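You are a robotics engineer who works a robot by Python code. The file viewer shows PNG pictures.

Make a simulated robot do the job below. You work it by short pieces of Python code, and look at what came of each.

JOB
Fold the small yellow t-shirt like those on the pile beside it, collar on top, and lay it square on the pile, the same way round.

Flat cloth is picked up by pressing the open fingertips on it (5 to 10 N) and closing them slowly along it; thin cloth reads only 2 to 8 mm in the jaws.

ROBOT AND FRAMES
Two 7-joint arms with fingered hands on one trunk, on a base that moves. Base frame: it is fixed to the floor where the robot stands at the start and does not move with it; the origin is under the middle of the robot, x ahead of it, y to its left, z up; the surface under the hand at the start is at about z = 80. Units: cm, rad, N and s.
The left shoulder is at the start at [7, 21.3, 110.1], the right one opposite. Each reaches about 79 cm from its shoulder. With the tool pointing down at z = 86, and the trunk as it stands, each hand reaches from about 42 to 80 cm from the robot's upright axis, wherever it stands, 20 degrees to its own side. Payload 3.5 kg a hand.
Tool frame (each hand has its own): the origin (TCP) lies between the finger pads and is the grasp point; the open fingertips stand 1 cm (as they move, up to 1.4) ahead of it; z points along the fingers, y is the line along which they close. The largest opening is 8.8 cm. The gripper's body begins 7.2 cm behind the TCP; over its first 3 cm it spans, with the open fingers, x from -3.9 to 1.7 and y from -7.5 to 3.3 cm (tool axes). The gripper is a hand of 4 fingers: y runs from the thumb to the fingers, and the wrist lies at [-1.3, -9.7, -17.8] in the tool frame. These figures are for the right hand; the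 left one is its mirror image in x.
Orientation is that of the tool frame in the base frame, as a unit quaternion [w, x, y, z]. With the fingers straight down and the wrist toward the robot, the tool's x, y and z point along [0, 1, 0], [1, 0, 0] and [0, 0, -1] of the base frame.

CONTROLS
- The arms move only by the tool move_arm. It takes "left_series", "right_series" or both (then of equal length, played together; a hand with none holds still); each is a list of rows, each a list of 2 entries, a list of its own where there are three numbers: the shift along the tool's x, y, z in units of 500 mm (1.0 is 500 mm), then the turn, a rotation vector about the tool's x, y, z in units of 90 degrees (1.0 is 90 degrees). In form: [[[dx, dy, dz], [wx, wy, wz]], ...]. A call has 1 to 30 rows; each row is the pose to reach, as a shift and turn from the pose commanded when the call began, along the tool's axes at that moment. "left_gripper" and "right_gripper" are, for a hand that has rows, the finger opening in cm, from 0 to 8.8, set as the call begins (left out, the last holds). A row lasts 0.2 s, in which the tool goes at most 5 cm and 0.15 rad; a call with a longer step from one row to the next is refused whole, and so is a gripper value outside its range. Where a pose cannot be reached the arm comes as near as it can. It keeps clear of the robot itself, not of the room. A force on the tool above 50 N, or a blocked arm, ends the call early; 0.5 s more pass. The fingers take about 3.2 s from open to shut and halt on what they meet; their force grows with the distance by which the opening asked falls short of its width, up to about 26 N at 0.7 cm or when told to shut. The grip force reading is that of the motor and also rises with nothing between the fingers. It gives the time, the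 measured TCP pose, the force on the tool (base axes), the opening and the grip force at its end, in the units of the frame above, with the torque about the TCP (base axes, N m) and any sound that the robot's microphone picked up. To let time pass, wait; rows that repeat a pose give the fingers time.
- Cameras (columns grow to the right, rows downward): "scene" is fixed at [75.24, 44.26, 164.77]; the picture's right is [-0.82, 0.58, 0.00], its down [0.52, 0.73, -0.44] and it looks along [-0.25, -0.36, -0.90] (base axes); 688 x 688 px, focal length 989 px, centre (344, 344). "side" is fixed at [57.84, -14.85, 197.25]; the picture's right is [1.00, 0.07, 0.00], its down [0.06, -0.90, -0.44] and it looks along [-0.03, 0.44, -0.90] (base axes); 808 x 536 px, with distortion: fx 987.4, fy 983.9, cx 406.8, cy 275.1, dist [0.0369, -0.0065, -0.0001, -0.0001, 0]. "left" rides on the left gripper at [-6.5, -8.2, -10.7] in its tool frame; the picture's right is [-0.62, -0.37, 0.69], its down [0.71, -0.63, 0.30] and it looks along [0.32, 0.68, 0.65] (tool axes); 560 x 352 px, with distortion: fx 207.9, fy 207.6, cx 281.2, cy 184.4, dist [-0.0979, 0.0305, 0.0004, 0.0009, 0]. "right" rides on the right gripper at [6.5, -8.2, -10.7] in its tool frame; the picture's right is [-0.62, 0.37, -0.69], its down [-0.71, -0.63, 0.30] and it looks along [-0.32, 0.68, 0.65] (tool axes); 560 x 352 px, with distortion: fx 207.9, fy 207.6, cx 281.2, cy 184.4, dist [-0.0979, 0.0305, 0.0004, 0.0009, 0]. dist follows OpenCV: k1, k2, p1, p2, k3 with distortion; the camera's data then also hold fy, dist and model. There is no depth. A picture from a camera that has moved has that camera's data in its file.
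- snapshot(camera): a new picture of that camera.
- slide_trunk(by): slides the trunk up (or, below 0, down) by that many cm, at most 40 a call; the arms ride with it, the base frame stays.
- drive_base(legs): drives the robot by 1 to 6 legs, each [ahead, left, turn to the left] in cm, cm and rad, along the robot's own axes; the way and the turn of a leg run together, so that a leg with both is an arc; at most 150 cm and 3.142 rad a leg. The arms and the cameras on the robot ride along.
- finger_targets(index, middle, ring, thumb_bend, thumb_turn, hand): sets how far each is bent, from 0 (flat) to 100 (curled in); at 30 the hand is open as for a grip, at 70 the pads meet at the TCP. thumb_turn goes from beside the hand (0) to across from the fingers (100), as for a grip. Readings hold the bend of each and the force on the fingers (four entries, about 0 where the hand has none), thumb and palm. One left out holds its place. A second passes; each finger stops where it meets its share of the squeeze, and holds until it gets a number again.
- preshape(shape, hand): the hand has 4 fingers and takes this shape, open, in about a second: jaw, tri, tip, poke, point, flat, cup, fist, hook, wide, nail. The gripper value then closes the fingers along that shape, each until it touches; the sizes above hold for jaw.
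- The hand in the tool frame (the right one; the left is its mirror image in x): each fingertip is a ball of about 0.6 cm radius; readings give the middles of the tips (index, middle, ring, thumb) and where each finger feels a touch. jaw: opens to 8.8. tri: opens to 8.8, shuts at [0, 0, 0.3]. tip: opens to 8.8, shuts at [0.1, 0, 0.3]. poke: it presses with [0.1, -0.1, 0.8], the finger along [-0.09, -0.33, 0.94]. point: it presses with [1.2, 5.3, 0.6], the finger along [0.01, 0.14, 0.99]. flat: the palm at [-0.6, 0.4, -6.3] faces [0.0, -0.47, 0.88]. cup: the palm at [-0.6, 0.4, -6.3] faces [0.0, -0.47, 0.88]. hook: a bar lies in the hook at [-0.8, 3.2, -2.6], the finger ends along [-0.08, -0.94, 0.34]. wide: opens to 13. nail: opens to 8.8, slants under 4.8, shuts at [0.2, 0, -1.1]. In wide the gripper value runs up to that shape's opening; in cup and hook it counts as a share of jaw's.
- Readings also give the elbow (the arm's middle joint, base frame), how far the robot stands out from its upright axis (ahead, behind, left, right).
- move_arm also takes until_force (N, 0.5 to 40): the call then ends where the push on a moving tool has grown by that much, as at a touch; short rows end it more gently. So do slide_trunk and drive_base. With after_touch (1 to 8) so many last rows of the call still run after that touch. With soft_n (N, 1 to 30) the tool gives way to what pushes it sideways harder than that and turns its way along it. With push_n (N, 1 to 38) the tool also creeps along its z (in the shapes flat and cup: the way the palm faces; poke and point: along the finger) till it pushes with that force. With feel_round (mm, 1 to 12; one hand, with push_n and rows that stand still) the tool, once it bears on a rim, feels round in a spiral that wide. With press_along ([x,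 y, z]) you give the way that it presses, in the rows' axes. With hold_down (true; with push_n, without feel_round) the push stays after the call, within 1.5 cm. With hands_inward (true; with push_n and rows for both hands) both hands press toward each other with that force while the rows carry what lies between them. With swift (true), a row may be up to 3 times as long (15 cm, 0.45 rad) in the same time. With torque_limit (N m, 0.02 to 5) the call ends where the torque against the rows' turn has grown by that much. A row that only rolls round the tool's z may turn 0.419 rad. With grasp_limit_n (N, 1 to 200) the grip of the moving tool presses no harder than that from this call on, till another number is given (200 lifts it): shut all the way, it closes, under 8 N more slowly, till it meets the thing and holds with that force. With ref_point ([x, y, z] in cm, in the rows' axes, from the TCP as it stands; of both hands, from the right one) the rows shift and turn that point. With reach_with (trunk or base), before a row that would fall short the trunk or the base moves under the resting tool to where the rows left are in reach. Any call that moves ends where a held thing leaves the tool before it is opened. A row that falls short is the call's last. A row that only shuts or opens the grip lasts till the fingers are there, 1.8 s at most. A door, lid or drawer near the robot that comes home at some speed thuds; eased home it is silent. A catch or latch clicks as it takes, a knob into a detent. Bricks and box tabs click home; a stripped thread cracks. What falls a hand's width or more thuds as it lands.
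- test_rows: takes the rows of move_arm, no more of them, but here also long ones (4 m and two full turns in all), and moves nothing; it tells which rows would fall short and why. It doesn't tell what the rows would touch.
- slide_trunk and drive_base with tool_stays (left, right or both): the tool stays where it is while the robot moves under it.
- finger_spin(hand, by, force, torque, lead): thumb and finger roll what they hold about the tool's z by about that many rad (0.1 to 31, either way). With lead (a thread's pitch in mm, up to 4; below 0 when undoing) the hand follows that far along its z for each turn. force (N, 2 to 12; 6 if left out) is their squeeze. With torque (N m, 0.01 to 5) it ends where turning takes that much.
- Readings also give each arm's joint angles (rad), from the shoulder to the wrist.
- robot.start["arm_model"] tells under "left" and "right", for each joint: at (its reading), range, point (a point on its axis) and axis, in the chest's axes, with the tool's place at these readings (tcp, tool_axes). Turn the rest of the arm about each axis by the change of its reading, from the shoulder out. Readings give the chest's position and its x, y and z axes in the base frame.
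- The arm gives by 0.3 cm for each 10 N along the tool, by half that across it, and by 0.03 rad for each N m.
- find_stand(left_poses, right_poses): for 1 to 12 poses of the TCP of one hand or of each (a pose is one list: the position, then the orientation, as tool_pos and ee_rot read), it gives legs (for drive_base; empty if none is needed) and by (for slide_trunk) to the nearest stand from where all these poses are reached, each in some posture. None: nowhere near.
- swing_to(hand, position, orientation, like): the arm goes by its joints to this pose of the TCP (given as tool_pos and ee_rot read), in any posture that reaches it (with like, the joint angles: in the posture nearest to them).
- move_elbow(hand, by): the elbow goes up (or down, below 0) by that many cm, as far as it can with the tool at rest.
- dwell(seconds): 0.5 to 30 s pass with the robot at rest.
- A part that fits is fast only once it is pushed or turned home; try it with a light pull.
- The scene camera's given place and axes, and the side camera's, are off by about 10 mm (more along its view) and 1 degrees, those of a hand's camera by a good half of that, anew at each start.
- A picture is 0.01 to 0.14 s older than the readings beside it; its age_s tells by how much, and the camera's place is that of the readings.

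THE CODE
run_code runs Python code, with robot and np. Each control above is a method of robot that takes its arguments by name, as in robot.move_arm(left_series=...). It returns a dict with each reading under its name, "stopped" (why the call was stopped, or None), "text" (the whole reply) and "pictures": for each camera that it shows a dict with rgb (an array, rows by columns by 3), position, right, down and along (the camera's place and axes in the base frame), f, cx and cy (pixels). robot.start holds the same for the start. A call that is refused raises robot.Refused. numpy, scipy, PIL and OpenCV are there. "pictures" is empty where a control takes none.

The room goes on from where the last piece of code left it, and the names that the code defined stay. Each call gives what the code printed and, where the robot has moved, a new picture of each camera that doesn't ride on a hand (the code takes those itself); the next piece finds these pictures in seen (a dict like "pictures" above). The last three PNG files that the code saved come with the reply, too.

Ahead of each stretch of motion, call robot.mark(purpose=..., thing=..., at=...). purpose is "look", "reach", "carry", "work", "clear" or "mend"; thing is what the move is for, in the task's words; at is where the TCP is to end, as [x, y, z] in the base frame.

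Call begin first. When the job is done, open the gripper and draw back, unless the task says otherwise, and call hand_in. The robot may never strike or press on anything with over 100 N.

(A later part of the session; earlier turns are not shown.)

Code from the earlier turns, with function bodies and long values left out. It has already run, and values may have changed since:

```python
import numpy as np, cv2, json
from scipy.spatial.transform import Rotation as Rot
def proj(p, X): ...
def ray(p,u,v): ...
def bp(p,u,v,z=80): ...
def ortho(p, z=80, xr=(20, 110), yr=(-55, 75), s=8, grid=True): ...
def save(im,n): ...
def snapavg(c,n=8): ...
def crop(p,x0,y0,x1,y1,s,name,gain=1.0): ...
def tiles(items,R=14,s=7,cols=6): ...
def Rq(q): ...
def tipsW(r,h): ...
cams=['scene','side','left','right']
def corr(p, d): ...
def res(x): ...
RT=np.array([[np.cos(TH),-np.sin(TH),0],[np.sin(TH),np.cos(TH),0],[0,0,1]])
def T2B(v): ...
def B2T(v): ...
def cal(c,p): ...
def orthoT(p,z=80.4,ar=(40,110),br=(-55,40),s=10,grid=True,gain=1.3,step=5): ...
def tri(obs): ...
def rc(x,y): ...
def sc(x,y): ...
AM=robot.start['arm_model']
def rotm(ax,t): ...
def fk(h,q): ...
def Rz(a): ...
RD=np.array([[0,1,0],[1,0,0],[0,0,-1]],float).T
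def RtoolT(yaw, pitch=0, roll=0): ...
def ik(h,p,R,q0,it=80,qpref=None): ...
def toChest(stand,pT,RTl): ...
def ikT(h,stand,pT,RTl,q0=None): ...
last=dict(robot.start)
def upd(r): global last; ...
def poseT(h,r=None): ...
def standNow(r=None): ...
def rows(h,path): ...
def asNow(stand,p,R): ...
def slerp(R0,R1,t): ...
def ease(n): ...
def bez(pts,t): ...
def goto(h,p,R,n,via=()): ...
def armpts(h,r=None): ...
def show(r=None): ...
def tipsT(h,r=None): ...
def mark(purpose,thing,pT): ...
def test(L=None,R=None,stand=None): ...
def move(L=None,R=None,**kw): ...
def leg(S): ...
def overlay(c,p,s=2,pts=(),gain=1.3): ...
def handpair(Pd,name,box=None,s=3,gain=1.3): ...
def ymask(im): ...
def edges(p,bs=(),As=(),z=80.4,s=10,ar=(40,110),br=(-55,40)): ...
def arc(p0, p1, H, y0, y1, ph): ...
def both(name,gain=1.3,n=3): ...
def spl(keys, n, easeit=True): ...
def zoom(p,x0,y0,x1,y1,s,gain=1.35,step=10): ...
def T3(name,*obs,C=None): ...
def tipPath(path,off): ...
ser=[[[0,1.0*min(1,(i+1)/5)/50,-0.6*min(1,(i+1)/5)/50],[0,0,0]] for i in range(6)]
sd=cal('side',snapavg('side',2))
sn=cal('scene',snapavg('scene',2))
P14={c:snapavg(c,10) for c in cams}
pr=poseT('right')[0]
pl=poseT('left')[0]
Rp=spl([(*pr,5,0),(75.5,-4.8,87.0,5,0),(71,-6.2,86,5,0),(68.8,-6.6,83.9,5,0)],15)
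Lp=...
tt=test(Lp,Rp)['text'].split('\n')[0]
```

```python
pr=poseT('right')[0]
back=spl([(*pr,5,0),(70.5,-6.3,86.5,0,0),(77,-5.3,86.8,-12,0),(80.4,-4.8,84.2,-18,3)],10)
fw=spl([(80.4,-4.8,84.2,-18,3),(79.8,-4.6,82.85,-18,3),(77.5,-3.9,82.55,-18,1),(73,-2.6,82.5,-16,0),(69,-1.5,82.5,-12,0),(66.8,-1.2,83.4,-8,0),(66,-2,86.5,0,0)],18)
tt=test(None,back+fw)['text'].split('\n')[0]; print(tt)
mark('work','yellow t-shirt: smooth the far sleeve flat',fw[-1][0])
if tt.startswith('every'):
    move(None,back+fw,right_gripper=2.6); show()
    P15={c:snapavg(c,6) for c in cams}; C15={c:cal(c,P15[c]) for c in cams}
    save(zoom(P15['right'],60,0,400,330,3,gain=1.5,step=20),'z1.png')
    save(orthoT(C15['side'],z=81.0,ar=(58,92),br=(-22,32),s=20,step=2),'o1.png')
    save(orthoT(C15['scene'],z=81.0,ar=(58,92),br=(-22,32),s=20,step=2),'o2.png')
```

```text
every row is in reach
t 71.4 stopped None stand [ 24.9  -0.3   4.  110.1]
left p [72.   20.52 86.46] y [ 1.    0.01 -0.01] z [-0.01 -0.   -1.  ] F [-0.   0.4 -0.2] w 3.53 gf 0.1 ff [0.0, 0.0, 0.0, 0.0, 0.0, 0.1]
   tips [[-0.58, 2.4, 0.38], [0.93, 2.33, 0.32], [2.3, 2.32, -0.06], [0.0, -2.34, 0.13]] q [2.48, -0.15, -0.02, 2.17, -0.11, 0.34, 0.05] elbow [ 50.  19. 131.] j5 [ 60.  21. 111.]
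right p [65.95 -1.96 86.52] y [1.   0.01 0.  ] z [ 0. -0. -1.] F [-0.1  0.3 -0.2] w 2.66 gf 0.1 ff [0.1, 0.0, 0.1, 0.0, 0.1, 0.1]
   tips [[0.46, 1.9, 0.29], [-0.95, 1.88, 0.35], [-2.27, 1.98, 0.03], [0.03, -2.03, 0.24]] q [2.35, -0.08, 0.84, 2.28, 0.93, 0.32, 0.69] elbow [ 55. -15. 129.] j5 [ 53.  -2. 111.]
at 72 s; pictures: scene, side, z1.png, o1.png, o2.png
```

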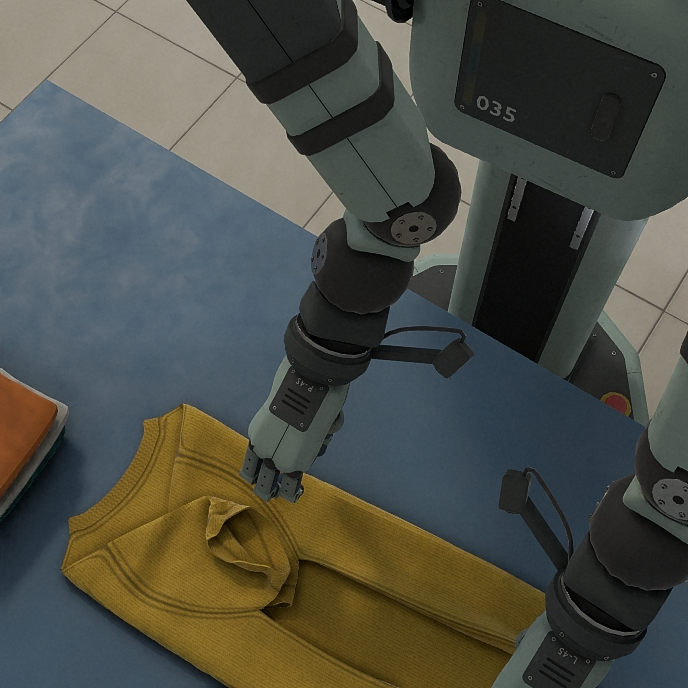

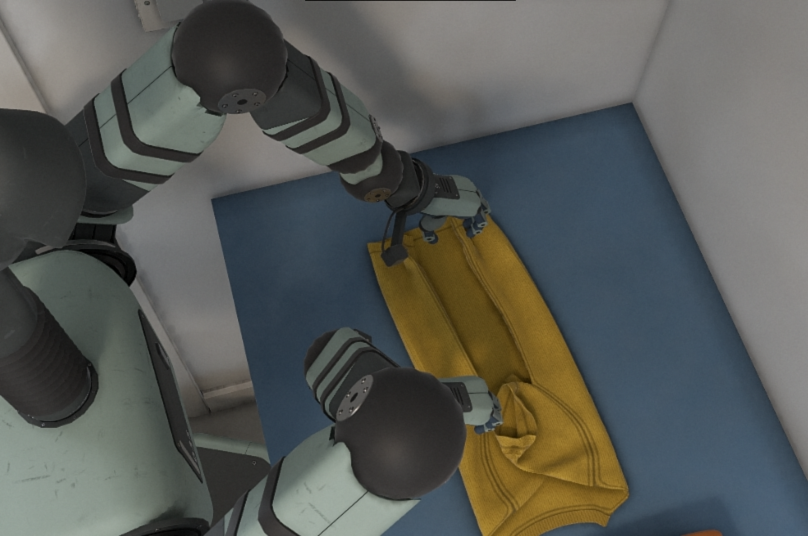

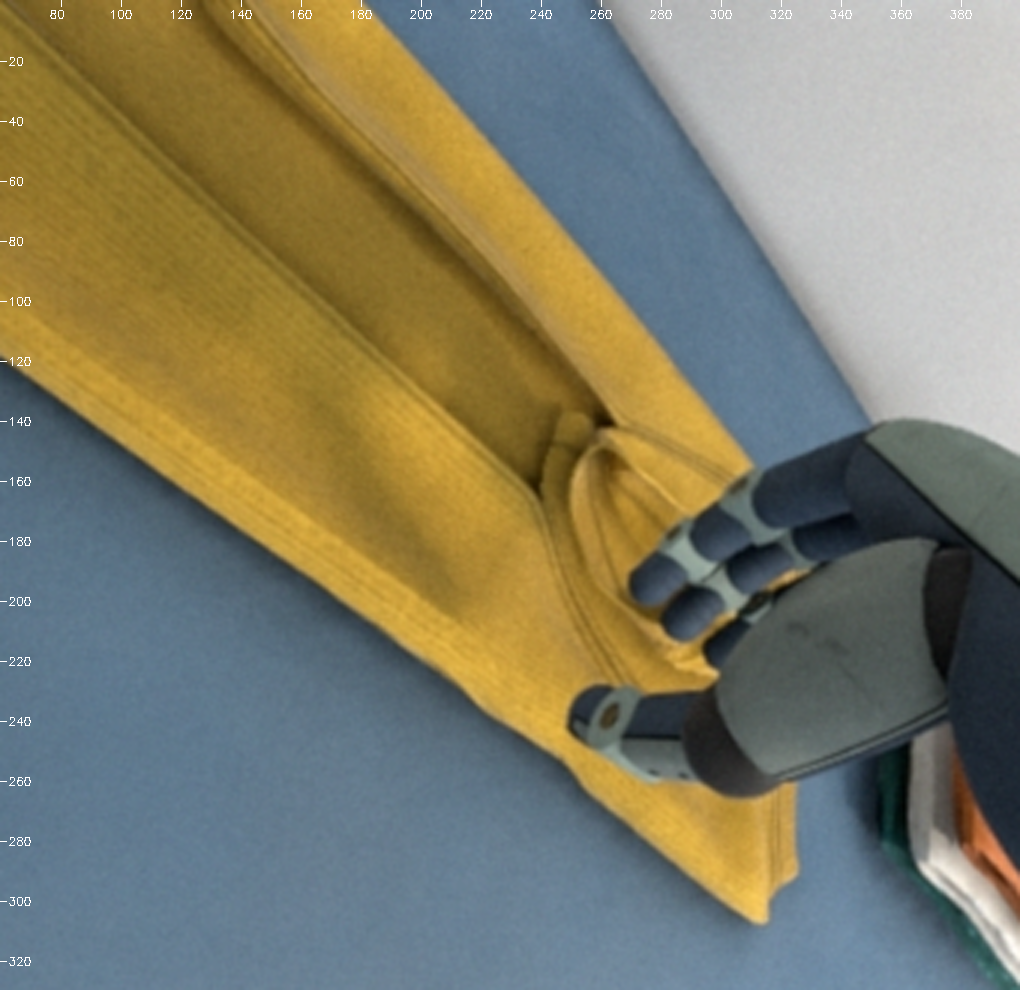

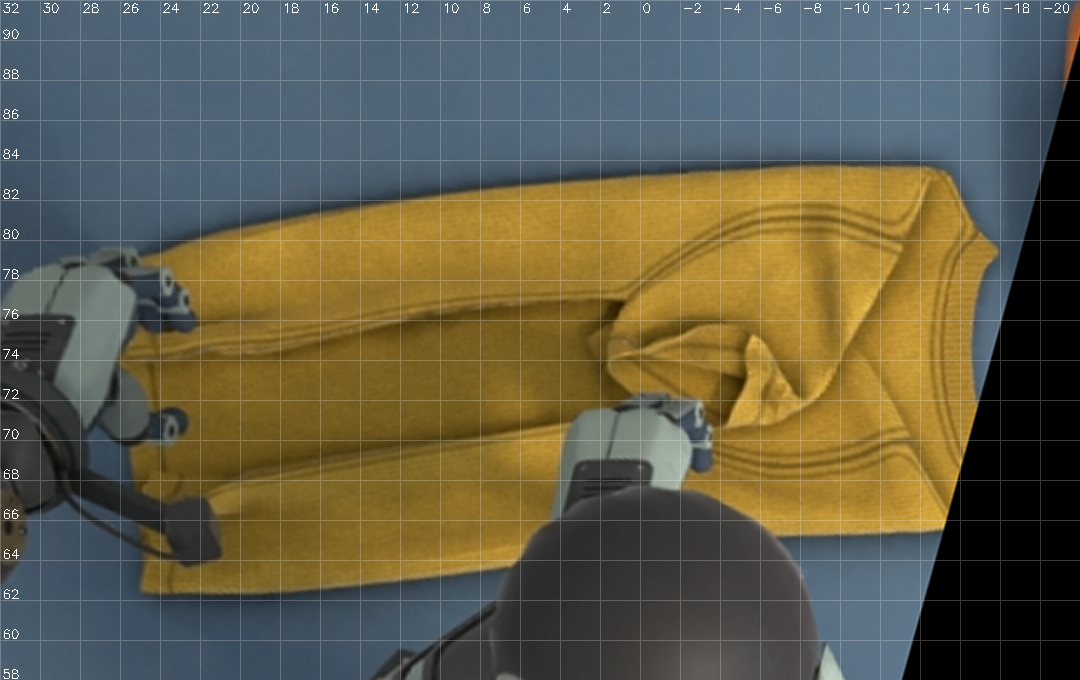

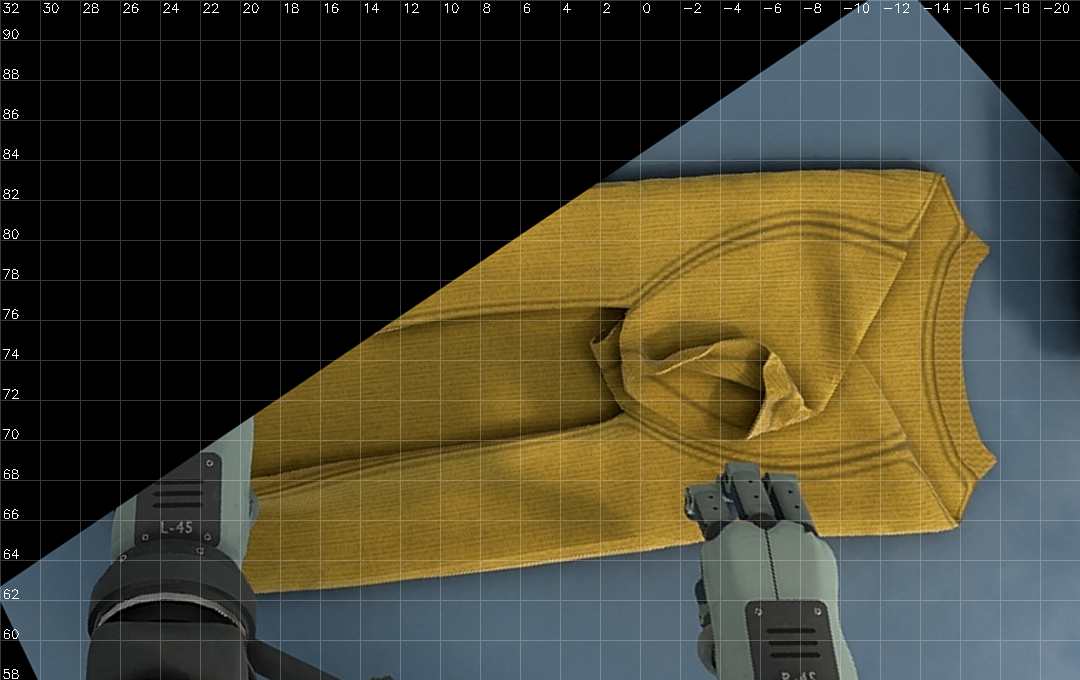

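```python
def pair(c,psi,pitch=0,d=14.5,tL=15,tR=10,rL=10,rR=5,dzL=-0.35,dzR=0.3):
    Rp=Rz(np.radians(psi))@rotm([0,1,0],-np.radians(pitch)); n=Rz(np.radians(psi))@[0,1,0]; c=np.array(c,float)
    RL=Rp@Rz(-np.radians(tL))@RD@rotm([0,1,0],-np.radians(rL)); RR=Rp@Rz(np.radians(tR))@RD@rotm([0,1,0],np.radians(rR))
    return (c+n*d/2+[0,0,dzL],RL),(c-n*d/2+[0,0,dzR],RR)
def camgap(L,R): return np.linalg.norm(L[0]+L[1]@[-6.5,-8.2,-10.7]-R[0]-R[1]@[6.5,-8.2,-10.7])
def t1(L,R,S=None): return test(L,R,S)['text'].split('\nleft fingertips')[0].split('\nright fingertips')[0][:330]
print('half fold')
for kw in [dict(tL=30,tR=-10,rL=10,rR=0),dict(tL=45,tR=-20,rL=5,rR=0),dict(tL=60,tR=-30,rL=5,rR=0),dict(tL=25,tR=0,rL=10,rR=0)]:
    ps=[pair((70.8,22.5,86),95,0,13,**kw),pair((70.8,22.5,81),95,0,13,**kw),pair((72.7,4.5,99),95,10,13,**kw),pair((74.3,-13,84),95,25,13,**kw)]
    print(kw,round(camgap(*ps[0]),1),t1([x[0] for x in ps],[x[1] for x in ps]))
print('pick')
for kw in [dict(tL=15,tR=10,rL=8,rR=8),dict(tL=20,tR=5,rL=10,rR=5)]:
  for pit in (0,-20):
    ps=[pair((73.3,4,88),95,0,**kw),pair((73.3,4,81.5),95,pit,**kw),pair((74,-5,106),90,0,**kw),pair((72,-3,108),45,0,**kw),pair((72,-3,108),0,0,**kw),pair((72,-3,108),-45,0,**kw),pair((72,-3,108),-75,0,**kw)]
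    print(kw,pit,round(camgap(*ps[0]),1),t1([x[0] for x in ps],[x[1] for x in ps]))
```

```text
half fold
{'tL': 30, 'tR': -10, 'rL': 10, 'rR': 0} 5.9 left hand would fall short: row 3, 4 (row 3: the arm would meet the robot's body; short by 7.2 cm and 0.052 rad; no clear posture reaches the last pose from here; it does with the base 0.0 cm ahead and -45.0 to the left; with reach_with the robot looks for a place from which the rows are in reach)
{'tL': 45, 'tR': -20, 'rL': 5, 'rR': 0} 7.3 left hand would fall short: row 3, 4 (row 3: the arm would meet the robot's body; short by 4.1 cm and 0.035 rad; no clear posture reaches the last pose from here; it does with the base 0.0 cm ahead and -30.0 to the left and the trunk moved by -30.0; with reach_with the robot looks for a place from which the rows are in reach)
{'tL': 60, 'tR': -30, 'rL': 5, 'rR': 0} 9.1 left hand would fall short: row 4 (row 4: the arm would meet the robot's body; short by 23.1 cm and 0.262 rad; no clear posture reaches the last pose from here; it does with the base 0.0 cm ahead and -10.0 to the left and the trunk moved by 15.0; with reach_with the robot looks for a place from which the rows are in reach)
{'tL': 25, 'tR': 0, 'rL': 10, 'rR': 0} 6.0 left hand would fall short: row 3, 4 (row 3: the arm would meet the robot's body; short by 8.4 cm and 0.07 rad; no clear posture reaches the last pose from here; it does with the base 0.0 cm ahead and -45.0 to the left; with reach_with the robot looks for a place from which the rows are in reach)
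pick
{'tL': 15, 'tR': 10, 'rL': 8, 'rR': 8} 0 8.4 left hand would fall short: row 1, 2, 3, 4 (row 1: the arm would meet the robot's body; short by 2.0 cm and 0.157 rad; another posture of the arm reaches the last pose; with reach_with the robot looks for a place from which the rows are in reach)
{'tL': 15, 'tR': 10, 'rL': 8, 'rR': 8} -20 8.4 left hand would fall short: row 1, 3, 4 (row 1: the arm would meet the robot's body; short by 2.0 cm and 0.157 rad; another posture of the arm reaches the last pose; with reach_with the robot looks for a place from which the rows are in reach)
right hand would fall short: row 2 (row 2: the arm would meet the other arm; short by 
{'tL': 20, 'tR': 5, 'rL': 10, 'rR': 5} 0 8.3 left hand would fall short: row 1, 2, 3, 4 (row 1: the arm would meet the robot's body; short by 1.5 cm and 0.105 rad; another posture of the arm reaches the last pose; with reach_with the robot looks for a place from which the rows are in reach)
{'tL': 20, 'tR': 5, 'rL': 10, 'rR': 5} -20 8.3 left hand would fall short: row 1, 3, 4 (row 1: the arm would meet the robot's body; short by 1.5 cm and 0.105 rad; another posture of the arm reaches the last pose; with reach_with the robot looks for a place from which the rows are in reach)
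at 72 s; pictures: scene, side
```

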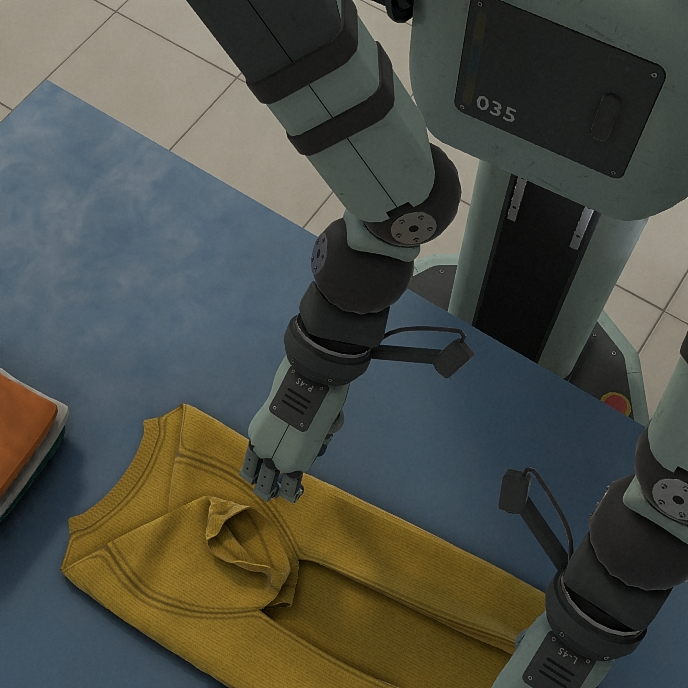

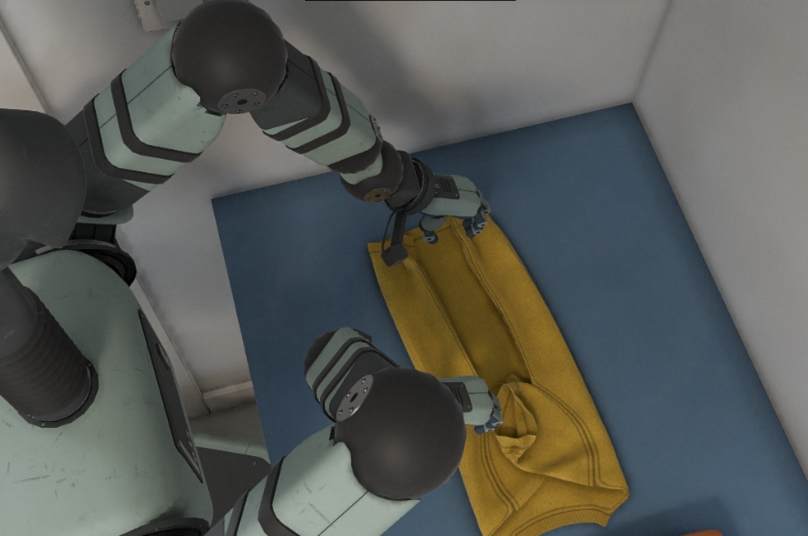

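```python
import time
def poseB(p,R):
    q=Rot.from_matrix(RT@R).as_quat(); return [[float(v) for v in T2B(p)],[float(q[3]),float(q[0]),float(q[1]),float(q[2])]]
def fs(ps):
    r=robot.find_stand(left_poses=[poseB(*x[0]) for x in ps],right_poses=[poseB(*x[1]) for x in ps]); return r
kw=dict(tL=25,tR=5,rL=8,rR=4)
half=[pair((70.8,22.5,86),95,0,13,**kw),pair((70.8,22.5,81),95,0,13,**kw),pair((72.7,4.5,99),95,10,13,**kw),pair((74.3,-13,84),95,20,13,**kw)]
pick=[pair((73.3,4,88),95,0,**kw),pair((73.3,4,81.5),95,-15,**kw),pair((74,-5,106),95,0,**kw)]
place=[pair((82,-42,106),-85,0,**kw),pair((82,-32,97),-85,15,**kw),pair((82,-22,88),-85,35,**kw),pair((82,-17,92),-85,35,**kw)]
for nm,ps in (('half+pick',half+pick),('pick',pick),('place',place)):
    t0=time.time()
    try: r=fs(ps); print(nm,r['text'][:400],round(time.time()-t0,1))
    except Exception as e: print(nm,'ERR',e)
print(last['robot x, y, heading'])
save(np.hstack([zoom(P15['scene'],400,0,688,420,2,step=40),zoom(P15['side'],0,116,288,536,2,step=40)]),'z1.png')
```

```text
half+pick ERR a pose must be a list of 7 entries
pick ERR a pose must be a list of 7 entries
place ERR a pose must be a list of 7 entries
[23.44, 8.43, 0.427]
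at 72 s; pictures: z1.png
```

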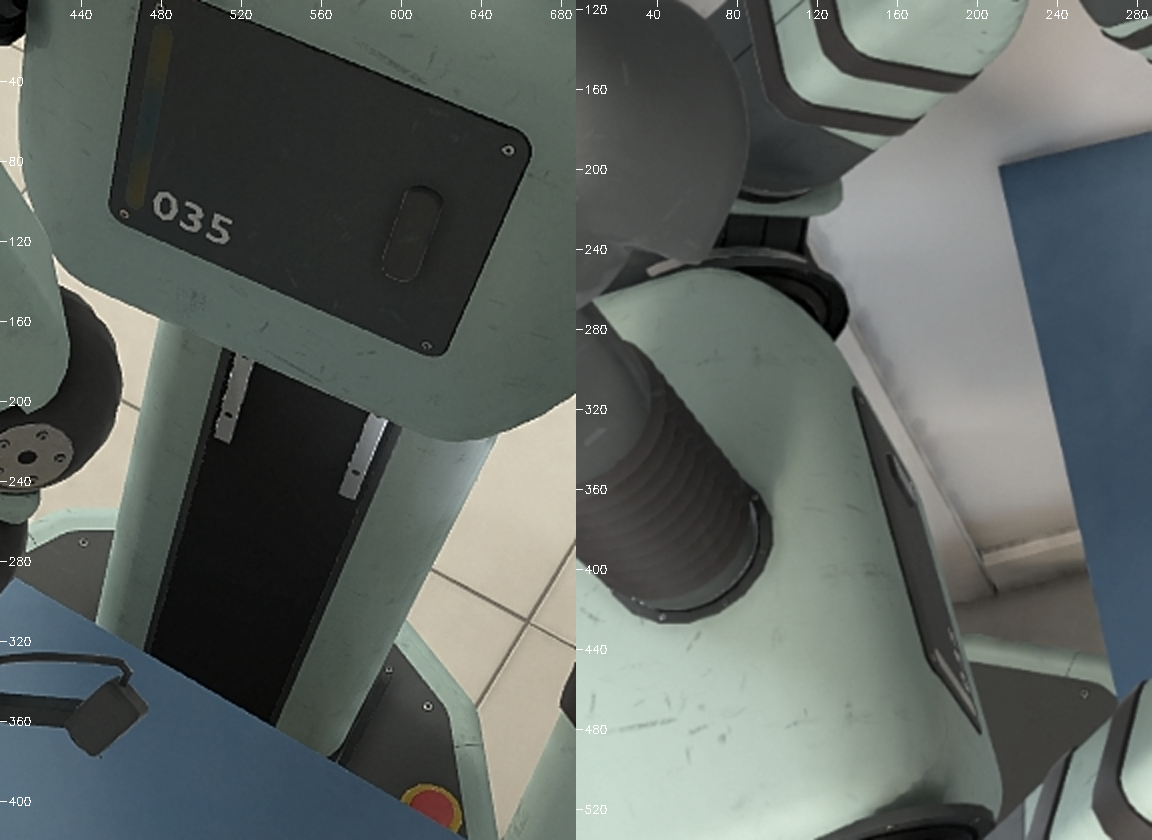

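```python
def poseB(p,R):
    q=Rot.from_matrix(RT@R).as_quat(); return [float(v) for v in T2B(p)]+[float(q[3]),float(q[0]),float(q[1]),float(q[2])]
for nm,ps in (('half+pick',half+pick),('pick',pick),('place',place)):
    t0=time.time()
    try: r=fs(ps); print(nm,r['text'][:400],round(time.time()-t0,1))
    except Exception as e: print(nm,'ERR',e)
s=standNow()
def relS(X): return (Rz(-np.radians(s[2]))@(X-[s[0],s[1],0])).round(1)
# panel screws: lower two in the scene picture; use left/right symmetry and side camera
for uv in [(462,107),(613,172),(653,74)]:
    print(uv,[relS(B2T(bp(C15['scene'],*uv,z=zz))).tolist() for zz in (90,95,100,105,110)])
for uv in [(440,139),(620,219)]:
    print(uv,[relS(B2T(bp(C15['scene'],*uv,z=zz))).tolist() for zz in (85,90,95,100)])
X,e=tri([(C15['scene'],(653,74)),(C15['side'],(141,313))]); print(relS(B2T(X)),e)
X,e=tri([(C15['scene'],(478,3)),(C15['side'],(178,444))]); print(relS(B2T(X)),e)
```

```text
half+pick legs: None
by: None 0.3
pick legs: [[7.5, -15.0, 0.0]]
by: 0.0 0.4
place legs: None
by: None 0.2
(462, 107) [[4.3, -9.4, 90.0], [8.2, -8.0, 95.0], [12.1, -6.6, 100.0], [16.0, -5.2, 105.0], [19.9, -3.8, 110.0]]
(613, 172) [[4.0, 5.7, 90.0], [8.0, 6.1, 95.0], [11.9, 6.4, 100.0], [15.8, 6.8, 105.0], [19.7, 7.2, 110.0]]
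(653, 74) [[-8.3, 4.5, 90.0], [-3.5, 4.9, 95.0], [1.2, 5.4, 100.0], [6.0, 5.8, 105.0], [10.8, 6.3, 110.0]]
(440, 139) [[5.0, -10.9, 85.0], [8.6, -9.5, 90.0], [12.2, -8.1, 95.0], [15.8, -6.7, 100.0]]
(620, 219) [[4.7, 8.0, 85.0], [8.4, 8.2, 90.0], [12.0, 8.4, 95.0], [15.6, 8.6, 100.0]]
[ 12.8   6.6 112.3] [[3.1, -1.1], [1.8, 1.4]]
[ 12.9  -6.3 112.1] [[1.3, -0.5], [0.9, 0.6]]
at 72 s; pictures: scene, side
```

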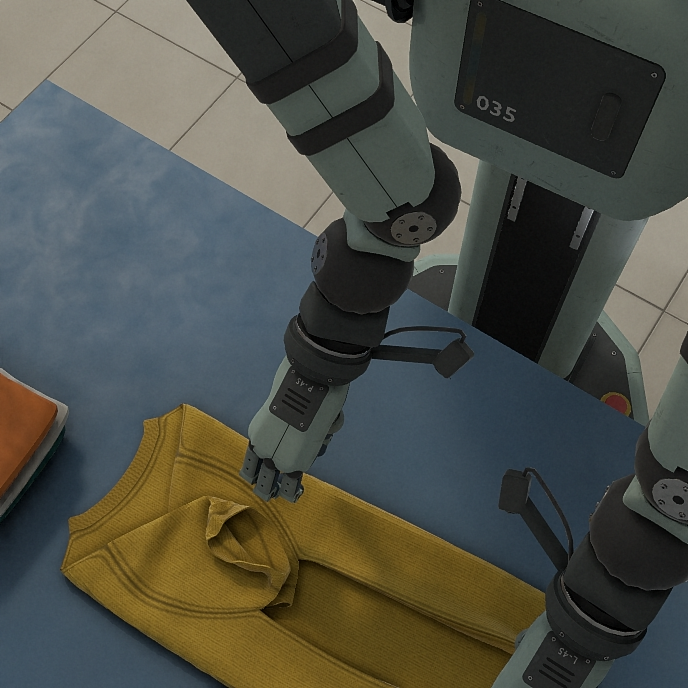

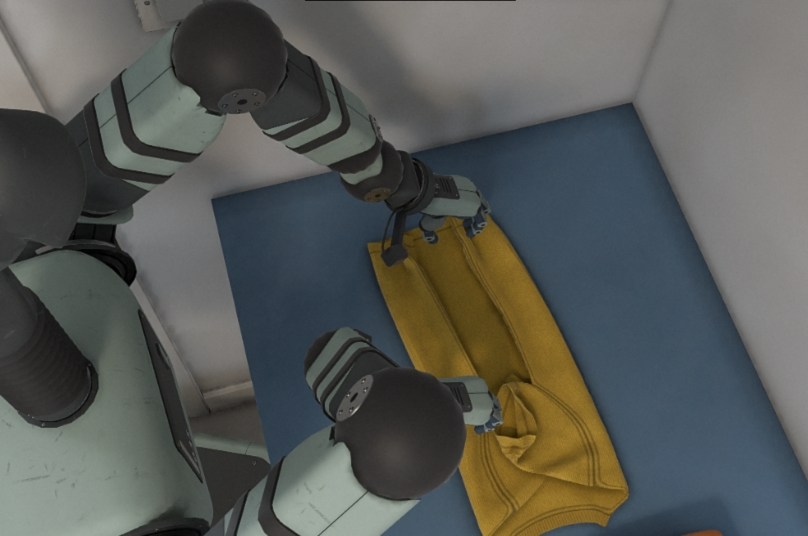

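```python
def okIK(S,ps,zc=110):
    for i,h in enumerate(('left','right')):
        q=last[h+'_joint angles']
        for x in ps:
            p,R,Rc,o=toChest((*S,zc),*x[i]); w=p+R@[1.3 if i==0 else -1.3,-9.7,-17.8]
            if np.linalg.norm(w-[6.7,21.3*(1-2*i),0])>57.5: return False
    return True
def okT(S,ps): return test([x[0] for x in ps],[x[1] for x in ps],S)['text'].startswith('every')
t0=time.time()
for hd in (20,35,50,65):
    for a0 in (26,31,36):
        print('half+pick hd',hd,'a0',a0,[b0 for b0 in range(-40,6,5) if okIK((a0,b0,hd),half+pick) and okT((a0,b0,hd),half+pick)],'dist ok',[b0 for b0 in range(-40,6,5) if okIK((a0,b0,hd),half+pick)])
print(time.time()-t0)
for hd in (-20,-35,-50):
    for a0 in (28,33,38):
        print('place hd',hd,'a0',a0,[b0 for b0 in range(-30,11,5) if okIK((a0,b0,hd),place) and okT((a0,b0,hd),place)],'dist ok',[b0 for b0 in range(-30,11,5) if okIK((a0,b0,hd),place)])
print(time.time()-t0)
```

```text
half+pick hd 20 a0 26 [] dist ok []
half+pick hd 20 a0 31 [] dist ok [-10, -5]
half+pick hd 20 a0 36 [] dist ok [-15, -10, -5, 0]
half+pick hd 35 a0 26 [] dist ok [-15]
half+pick hd 35 a0 31 [] dist ok [-15, -10]
half+pick hd 35 a0 36 [] dist ok [-20, -15, -10, -5]
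half+pick hd 50 a0 26 [] dist ok [-20]
half+pick hd 50 a0 31 [] dist ok [-25, -20, -15, -10]
half+pick hd 50 a0 36 [] dist ok [-25, -20, -15, -10, -5]
half+pick hd 65 a0 26 [] dist ok [-25]
half+pick hd 65 a0 31 [] dist ok [-30, -25, -20, -15]
half+pick hd 65 a0 36 [] dist ok [-35, -30, -25, -20, -15, -10, -5]
27.57534646987915
place hd -20 a0 28 [] dist ok []
place hd -20 a0 33 [] dist ok []
place hd -20 a0 38 [] dist ok [-20]
place hd -35 a0 28 [] dist ok []
place hd -35 a0 33 [] dist ok [-15]
place hd -35 a0 38 [] dist ok [-20, -15, -10]
place hd -50 a0 28 [] dist ok []
place hd -50 a0 33 [] dist ok [-10, -5]
place hd -50 a0 38 [] dist ok [-15, -10, -5, 0]
32.75292181968689
at 72 s; pictures: scene, side
```

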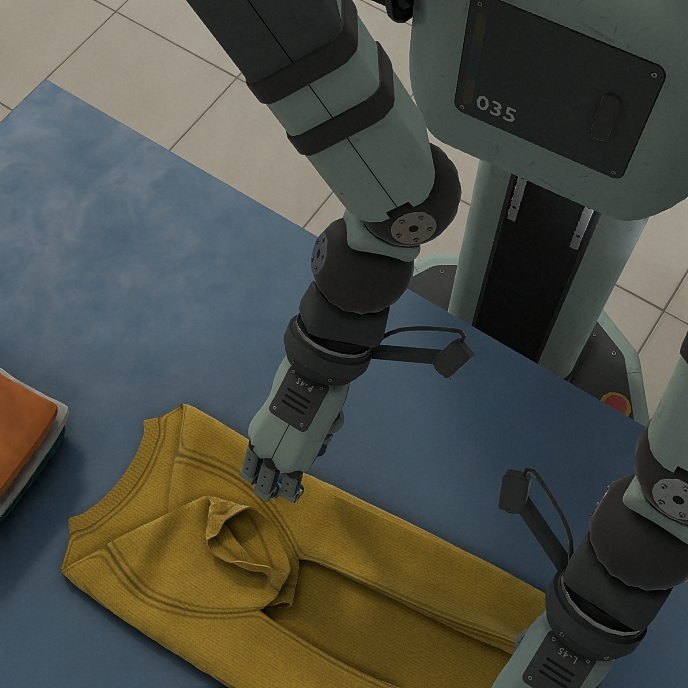

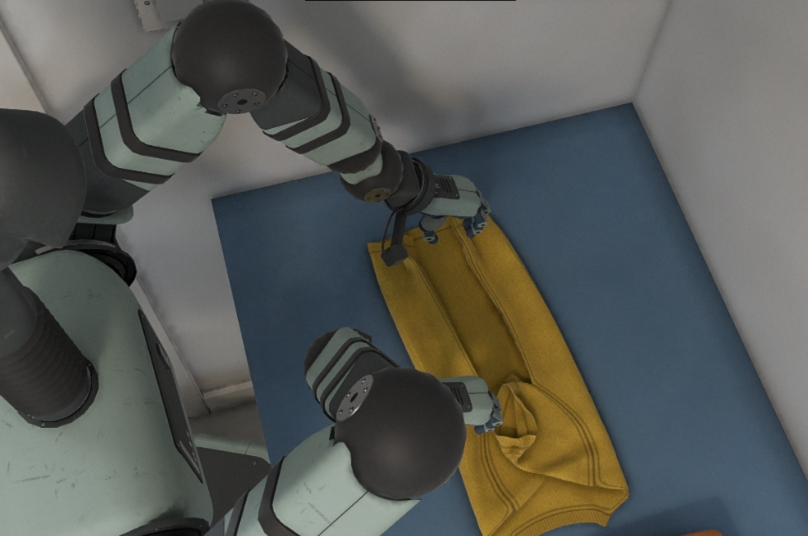

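```python
import re
def brief(S,ps):
    t=test([x[0] for x in ps],[x[1] for x in ps],S)['text']
    if t.startswith('every'): return 'OK'
    return ' | '.join('%s rows %s: %s %s'%m for m in re.findall(r'(left|right) hand would fall short: row ([\d, ]+) \(row \d+: ([^;]+); short by ([\d.]+)',t))
def seqs(kw,pe=20):
    half=[pair((70.8,22.5,86),95,0,13,**kw),pair((70.8,22.5,81),95,0,13,**kw),pair((72.7,4.5,99),95,pe/2,13,**kw),pair((74.3,-13,84),95,pe,13,**kw)]
    pick=[pair((73.3,4,88),95,0,**kw),pair((73.3,4,81.5),95,-10,**kw),pair((74,-5,106),95,0,**kw)]
    place=[pair((82,-42,106),-85,0,**kw),pair((82,-32,97),-85,pe/2,**kw),pair((82,-22,88),-85,pe,**kw),pair((82,-17,92),-85,pe,**kw)]
    return half,pick,place
for kw in [dict(tL=25,tR=5,rL=8,rR=4),dict(tL=45,tR=10,rL=8,rR=4),dict(tL=45,tR=30,rL=8,rR=4)]:
    half,pick,place=seqs(kw,10)
    for S in [(31,-15,35),(31,-22,50),(31,-28,65),(28,-30,65),(33,-33,75)]:
        print(kw,S,brief(S,half+pick))
for kw in [dict(tL=5,tR=25,rL=4,rR=8),dict(tL=10,tR=45,rL=4,rR=8)]:
    half,pick,place=seqs(kw,20)
    for S in [(35,-15,-35),(36,-5,-50),(36,0,-60),(38,5,-70)]:
        print(kw,S,brief(S,place))
```

```text
{'tL': 25, 'tR': 5, 'rL': 8, 'rR': 4} (31, -15, 35) left rows 3, 4, 5, 7: the arm would meet the robot's body 5.3
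{'tL': 25, 'tR': 5, 'rL': 8, 'rR': 4} (31, -22, 50) left rows 3, 4, 5, 7: the arm would meet the robot's body 3.2
{'tL': 25, 'tR': 5, 'rL': 8, 'rR': 4} (31, -28, 65) left rows 3, 4, 5, 7: the arm would meet the robot's body 6.1
{'tL': 25, 'tR': 5, 'rL': 8, 'rR': 4} (28, -30, 65) left rows 3, 4, 5, 6, 7: joint 2, 5 at its end (1 is at the shoulder) 8.2
{'tL': 25, 'tR': 5, 'rL': 8, 'rR': 4} (33, -33, 75) left rows 3, 4, 5, 6, 7: joint 2 at its end (1 is at the shoulder) 9.2
{'tL': 45, 'tR': 10, 'rL': 8, 'rR': 4} (31, -15, 35) left rows 4, 5, 6, 7: the arm would meet the robot's body 21.5
{'tL': 45, 'tR': 10, 'rL': 8, 'rR': 4} (31, -22, 50) left rows 4, 5, 7: the arm would meet the robot's body 19.6
{'tL': 45, 'tR': 10, 'rL': 8, 'rR': 4} (31, -28, 65) left rows 4, 5, 7: the arm would meet the robot's body 19.6
{'tL': 45, 'tR': 10, 'rL': 8, 'rR': 4} (28, -30, 65) left rows 4, 5, 7: the arm would meet the robot's body 20.8
{'tL': 45, 'tR': 10, 'rL': 8, 'rR': 4} (33, -33, 75) left rows 4, 5, 7: the arm would meet the robot's body 20.8
{'tL': 45, 'tR': 30, 'rL': 8, 'rR': 4} (31, -15, 35) left rows 4, 5, 6, 7: the arm would meet the robot's body 21.5
{'tL': 45, 'tR': 30, 'rL': 8, 'rR': 4} (31, -22, 50) left rows 4, 5, 7: the arm would meet the robot's body 19.6
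{'tL': 45, 'tR': 30, 'rL': 8, 'rR': 4} (31, -28, 65) left rows 4, 5, 7: the arm would meet the robot's body 19.6
{'tL': 45, 'tR': 30, 'rL': 8, 'rR': 4} (28, -30, 65) left rows 4, 5, 7: the arm would meet the robot's body 20.8 | right rows 1, 2: the arm is stretched 0.9
{'tL': 45, 'tR': 30, 'rL': 8, 'rR': 4} (33, -33, 75) left rows 4, 5, 7: the arm would meet the robot's body 20.8
{'tL': 5, 'tR': 25, 'rL': 4, 'rR': 8} (35, -15, -35) right rows 2, 3, 4: the arm would meet the robot's body 5.5
{'tL': 5, 'tR': 25, 'rL': 4, 'rR': 8} (36, -5, -50) right rows 2, 3, 4: the arm would meet the robot's body 1.1
{'tL': 5, 'tR': 25, 'rL': 4, 'rR': 8} (36, 0, -60) right rows 2, 3, 4: the arm would meet the robot's body 3.4
{'tL': 5, 'tR': 25, 'rL': 4, 'rR': 8} (38, 5, -70) right rows 1, 2, 3, 4: the arm would meet the robot's body 3.5
{'tL': 10, 'tR': 45, 'rL': 4, 'rR': 8} (35, -15, -35) right rows 3, 4: the arm would meet the robot's body 12.3
{'tL': 10, 'tR': 45, 'rL': 4, 'rR': 8} (36, -5, -50) right rows 3, 4: the arm would meet the robot's body 7.9
{'tL': 10, 'tR': 45, 'rL': 4, 'rR': 8} (36, 0, -60) right rows 3, 4: the arm would meet the robot's body 8.7
{'tL': 10, 'tR': 45, 'rL': 4, 'rR': 8} (38, 5, -70) right rows 1, 3, 4: the arm would meet the robot's body 1.2
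at 72 s; pictures: scene, side
```

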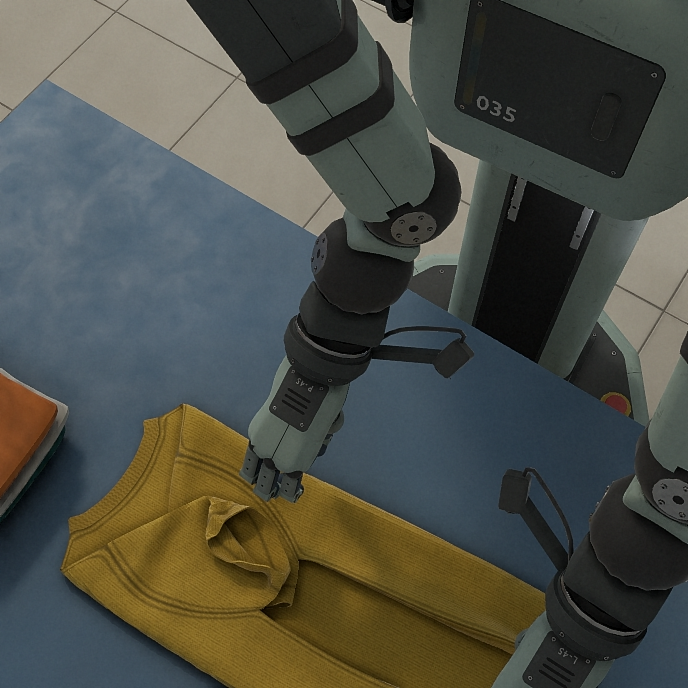

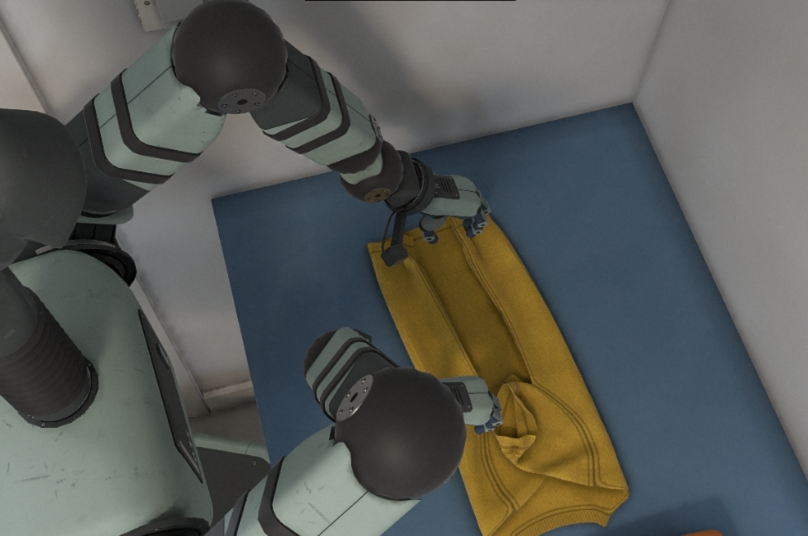

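```python
# batched IK
def fkB(h,Q):
    m=AM[h]; N=len(Q); R=np.tile(np.eye(3),(N,1,1)); t=np.zeros((N,3)); pts=np.zeros((N,7,3)); axs=np.zeros((N,7,3))
    for i in range(7):
        p=np.array(m['point'][i]); a=np.array(m['axis'][i]); a=a/np.linalg.norm(a)
        pts[:,i]=R@p+t; axs[:,i]=R@a
        K=np.array([[0,-a[2],a[1]],[a[2],0,-a[0]],[-a[1],a[0],0]]); th=(Q[:,i]-m['at'][i])[:,None,None]
        Ri=np.eye(3)+np.sin(th)*K+(1-np.cos(th))*(K@K)
        t=np.einsum('nij,nj->ni',R,p-Ri@p)+t; R=R@Ri
    return R@np.array(m['tcp'])+t, R@np.array(m['tool_axes']).T, pts, axs
def ikB(h,Pt,Rt,Q0,it=40,j2min=-0.28):
    rng=np.array(AM[h]['range']); lo=rng[:,0]+0.06; hi=rng[:,1]-0.06; lo[1]=j2min; lo[3]=0.3
    Q=np.clip(np.array(Q0,float)+np.zeros((len(Pt),7)),lo,hi)
    for k in range(it):
        tp,tR,pts,axs=fkB(h,Q); E=Rt@tR.transpose(0,2,1)
        w=0.5*np.stack([E[:,2,1]-E[:,1,2],E[:,0,2]-E[:,2,0],E[:,1,0]-E[:,0,1]],1); sn=np.linalg.norm(w,axis=1); ang=np.arctan2(sn,(np.trace(E,axis1=1,axis2=2)-1)/2)
        e=np.c_[(Pt-tp)/30,w*(ang/np.maximum(sn,1e-9))[:,None]]
        J=np.concatenate([np.cross(axs,tp[:,None]-pts)/30,axs],2).transpose(0,2,1); free=np.ones_like(Q)
        for _ in range(2):
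            Jf=J*free[:,None]; dq=(Jf.transpose(0,2,1)@np.linalg.solve(Jf@Jf.transpose(0,2,1)+2e-3*np.eye(6),e[...,None]))[...,0]
            free[((Q<=lo+1e-6)&(dq<0))|((Q>=hi-1e-6)&(dq>0))]=0
        dq*=np.minimum(1,0.3/np.maximum(np.abs(dq).max(1),1e-9))[:,None]; Q=np.clip(Q+dq,lo,hi)
    return Q,np.linalg.norm(e[:,:3],axis=1)*30+ang*20,pts
q0L=np.array([2.2,-0.1,-0.3,1.7,-0.3,0.2,0])
yaws=np.arange(-150,151,15)
for zrel,roll in ((-28,0),(-28,-25),(-8,0)):
    print('z rel',zrel,'roll',roll)
    xs=(35,42,49,56,63,70); ys=(25,15,5,-5,-15,-25)
    G=[(x,y,w) for x in xs for y in ys for w in yaws]
    Q,err,_=ikB('left',np.array([[x,y,zrel] for x,y,w in G],float),np.array([RtoolT(w,0,roll) for x,y,w in G]),q0L)
    ok=(err<0.2).reshape(len(xs),len(ys),len(yaws))
    print('   y:'+''.join('%14d'%y for y in ys))
    for i,x in enumerate(xs):
        print('x %2d:'%x+''.join('%14s'%(('%d..%d%s'%(yaws[ok[i,j]].min(),yaws[ok[i,j]].max(),'' if np.all(np.diff(np.nonzero(ok[i,j])[0])==1) else '*')) if ok[i,j].any() else '-') for j in range(len(ys))))
```

```text
z rel -28 roll 0
   y:            25            15             5            -5           -15           -25
x 35:    -150..150*    -150..150*    -150..150*     -150..-15     -150..-30      -90..-60
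x 42:     -150..150     -150..150      -150..60      -150..15     -135..-15      -75..-60
x 49:     -150..150     -150..105      -150..60      -150..15     -105..-15             -
x 56:     -135..150    -150..150*      -135..45      -120..15      -75..-15             -
x 63:      -75..105       -90..60       -90..30       -75..30             -             -
x 70:       -30..60       -45..30        -45..0             -             -             -
z rel -28 roll -25
   y:            25            15             5            -5           -15           -25
x 35:    -150..150*    -150..150*     -150..-15       -135..0       -105..0        -75..0
x 42:     -150..150     -150..135      -150..45      -135..30      -105..15        -60..0
x 49:     -150..150     -150..105      -135..60      -105..45       -75..15        -45..0
x 56:      -75..120      -75..105       -75..75       -75..45       -60..45             -
x 63:      -30..105       -45..90       -45..60       -45..60       -15..15             -
x 70:        0..105       -15..75       -15..45         0..45             -             -
z rel -8 roll 0
   y:            25            15             5            -5           -15           -25
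x 35:    -150..150*    -150..150*    -150..150*     -150..30*     -150..-15     -105..-60
x 42:    -150..150*    -150..105*     -150..60*      -150..30     -150..-15      -75..-75
x 49:    -150..150*    -150..150*      -150..45      -150..15     -120..-15             -
x 56:    -120..135*      -135..75      -120..45      -120..15      -90..-30             -
x 63:      -75..105       -90..45       -90..30        -75..0             -             -
x 70:       -45..60       -45..30        -45..0             -             -             -
at 72 s; pictures: none, as the robot has not moved
```

```python
pr=poseT('right')[0]; pl=poseT('left')[0]
back=spl([(*pr,0,0),(70,-3,87.2,0,0),(76.5,-4.2,86.8,0,0),(79.3,-4.5,84.0,0,2)],10)
fw=spl([(79.3,-4.5,84.0,0,2),(78.7,-4.5,82.75,0,2),(76.5,-4.5,82.42,0,0),(72,-4.6,82.35,0,0),(67,-4.6,82.35,2,0),(64.8,-4.3,83.2,6,0),(64.6,-2.5,86.5,15,0)],18)
Lp=goto('left',[64.6,22.3,86],RtoolT(-15),10); Lp+= [Lp[-1]]*18
tt=test(Lp,back+fw)['text'].split('\n')[0]; print(tt)
mark('mend','yellow t-shirt: smooth the far sleeve flat',fw[-1][0])
if tt.startswith('every'):
    move(Lp,back+fw,right_gripper=3.4,left_gripper=3.4); show()
    P16={c:snapavg(c,6) for c in cams}; C16={c:cal(c,P16[c]) for c in cams}
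    save(orthoT(C16['side'],z=80.7,ar=(58,92),br=(-22,32),s=20,step=2),'o1.png')
    save(orthoT(C16['scene'],z=81.0,ar=(58,92),br=(-22,32),s=20,step=2),'o2.png')
    save(orthoT(C16['left'],z=80.2,ar=(58,86),br=(8,32),s=28,step=2),'o3.png')
```

```text
every row is in reach
t 77.6 stopped None stand [ 24.9  -0.3   4.  110.1]
left p [64.61 22.28 86.04] y [ 0.97 -0.26  0.  ] z [ 0. -0. -1.] F [ 0.2  0.2 -0.2] w 3.53 gf 0.0 ff [0.1, 0.1, 0.0, 0.0, 0.0, 0.0]
   tips [[-0.58, 2.4, 0.38], [0.93, 2.33, 0.32], [2.3, 2.32, -0.06], [0.0, -2.34, 0.13]] q [2.52, 0.09, -0.17, 2.41, -0.37, 0.46, -0.58] elbow [ 49.  26. 132.] j5 [ 54.  28. 111.]
right p [64.66 -2.46 86.51] y [0.97 0.26 0.  ] z [ 0. -0. -1.] F [-0.2  0.1 -0.1] w 3.31 gf 0.0 ff [0.1, 0.0, 0.1, 0.0, 0.1, 0.0]
   tips [[0.4, 2.31, 0.35], [-0.91, 2.32, 0.31], [-2.26, 2.37, 0.03], [-0.08, -2.34, 0.2]] q [2.33, 0.07, 0.82, 2.38, 0.82, 0.47, 0.36] elbow [ 56. -19. 129.] j5 [ 54.  -6. 111.]
at 78 s; pictures: scene, side, o1.png, o2.png, o3.png
```

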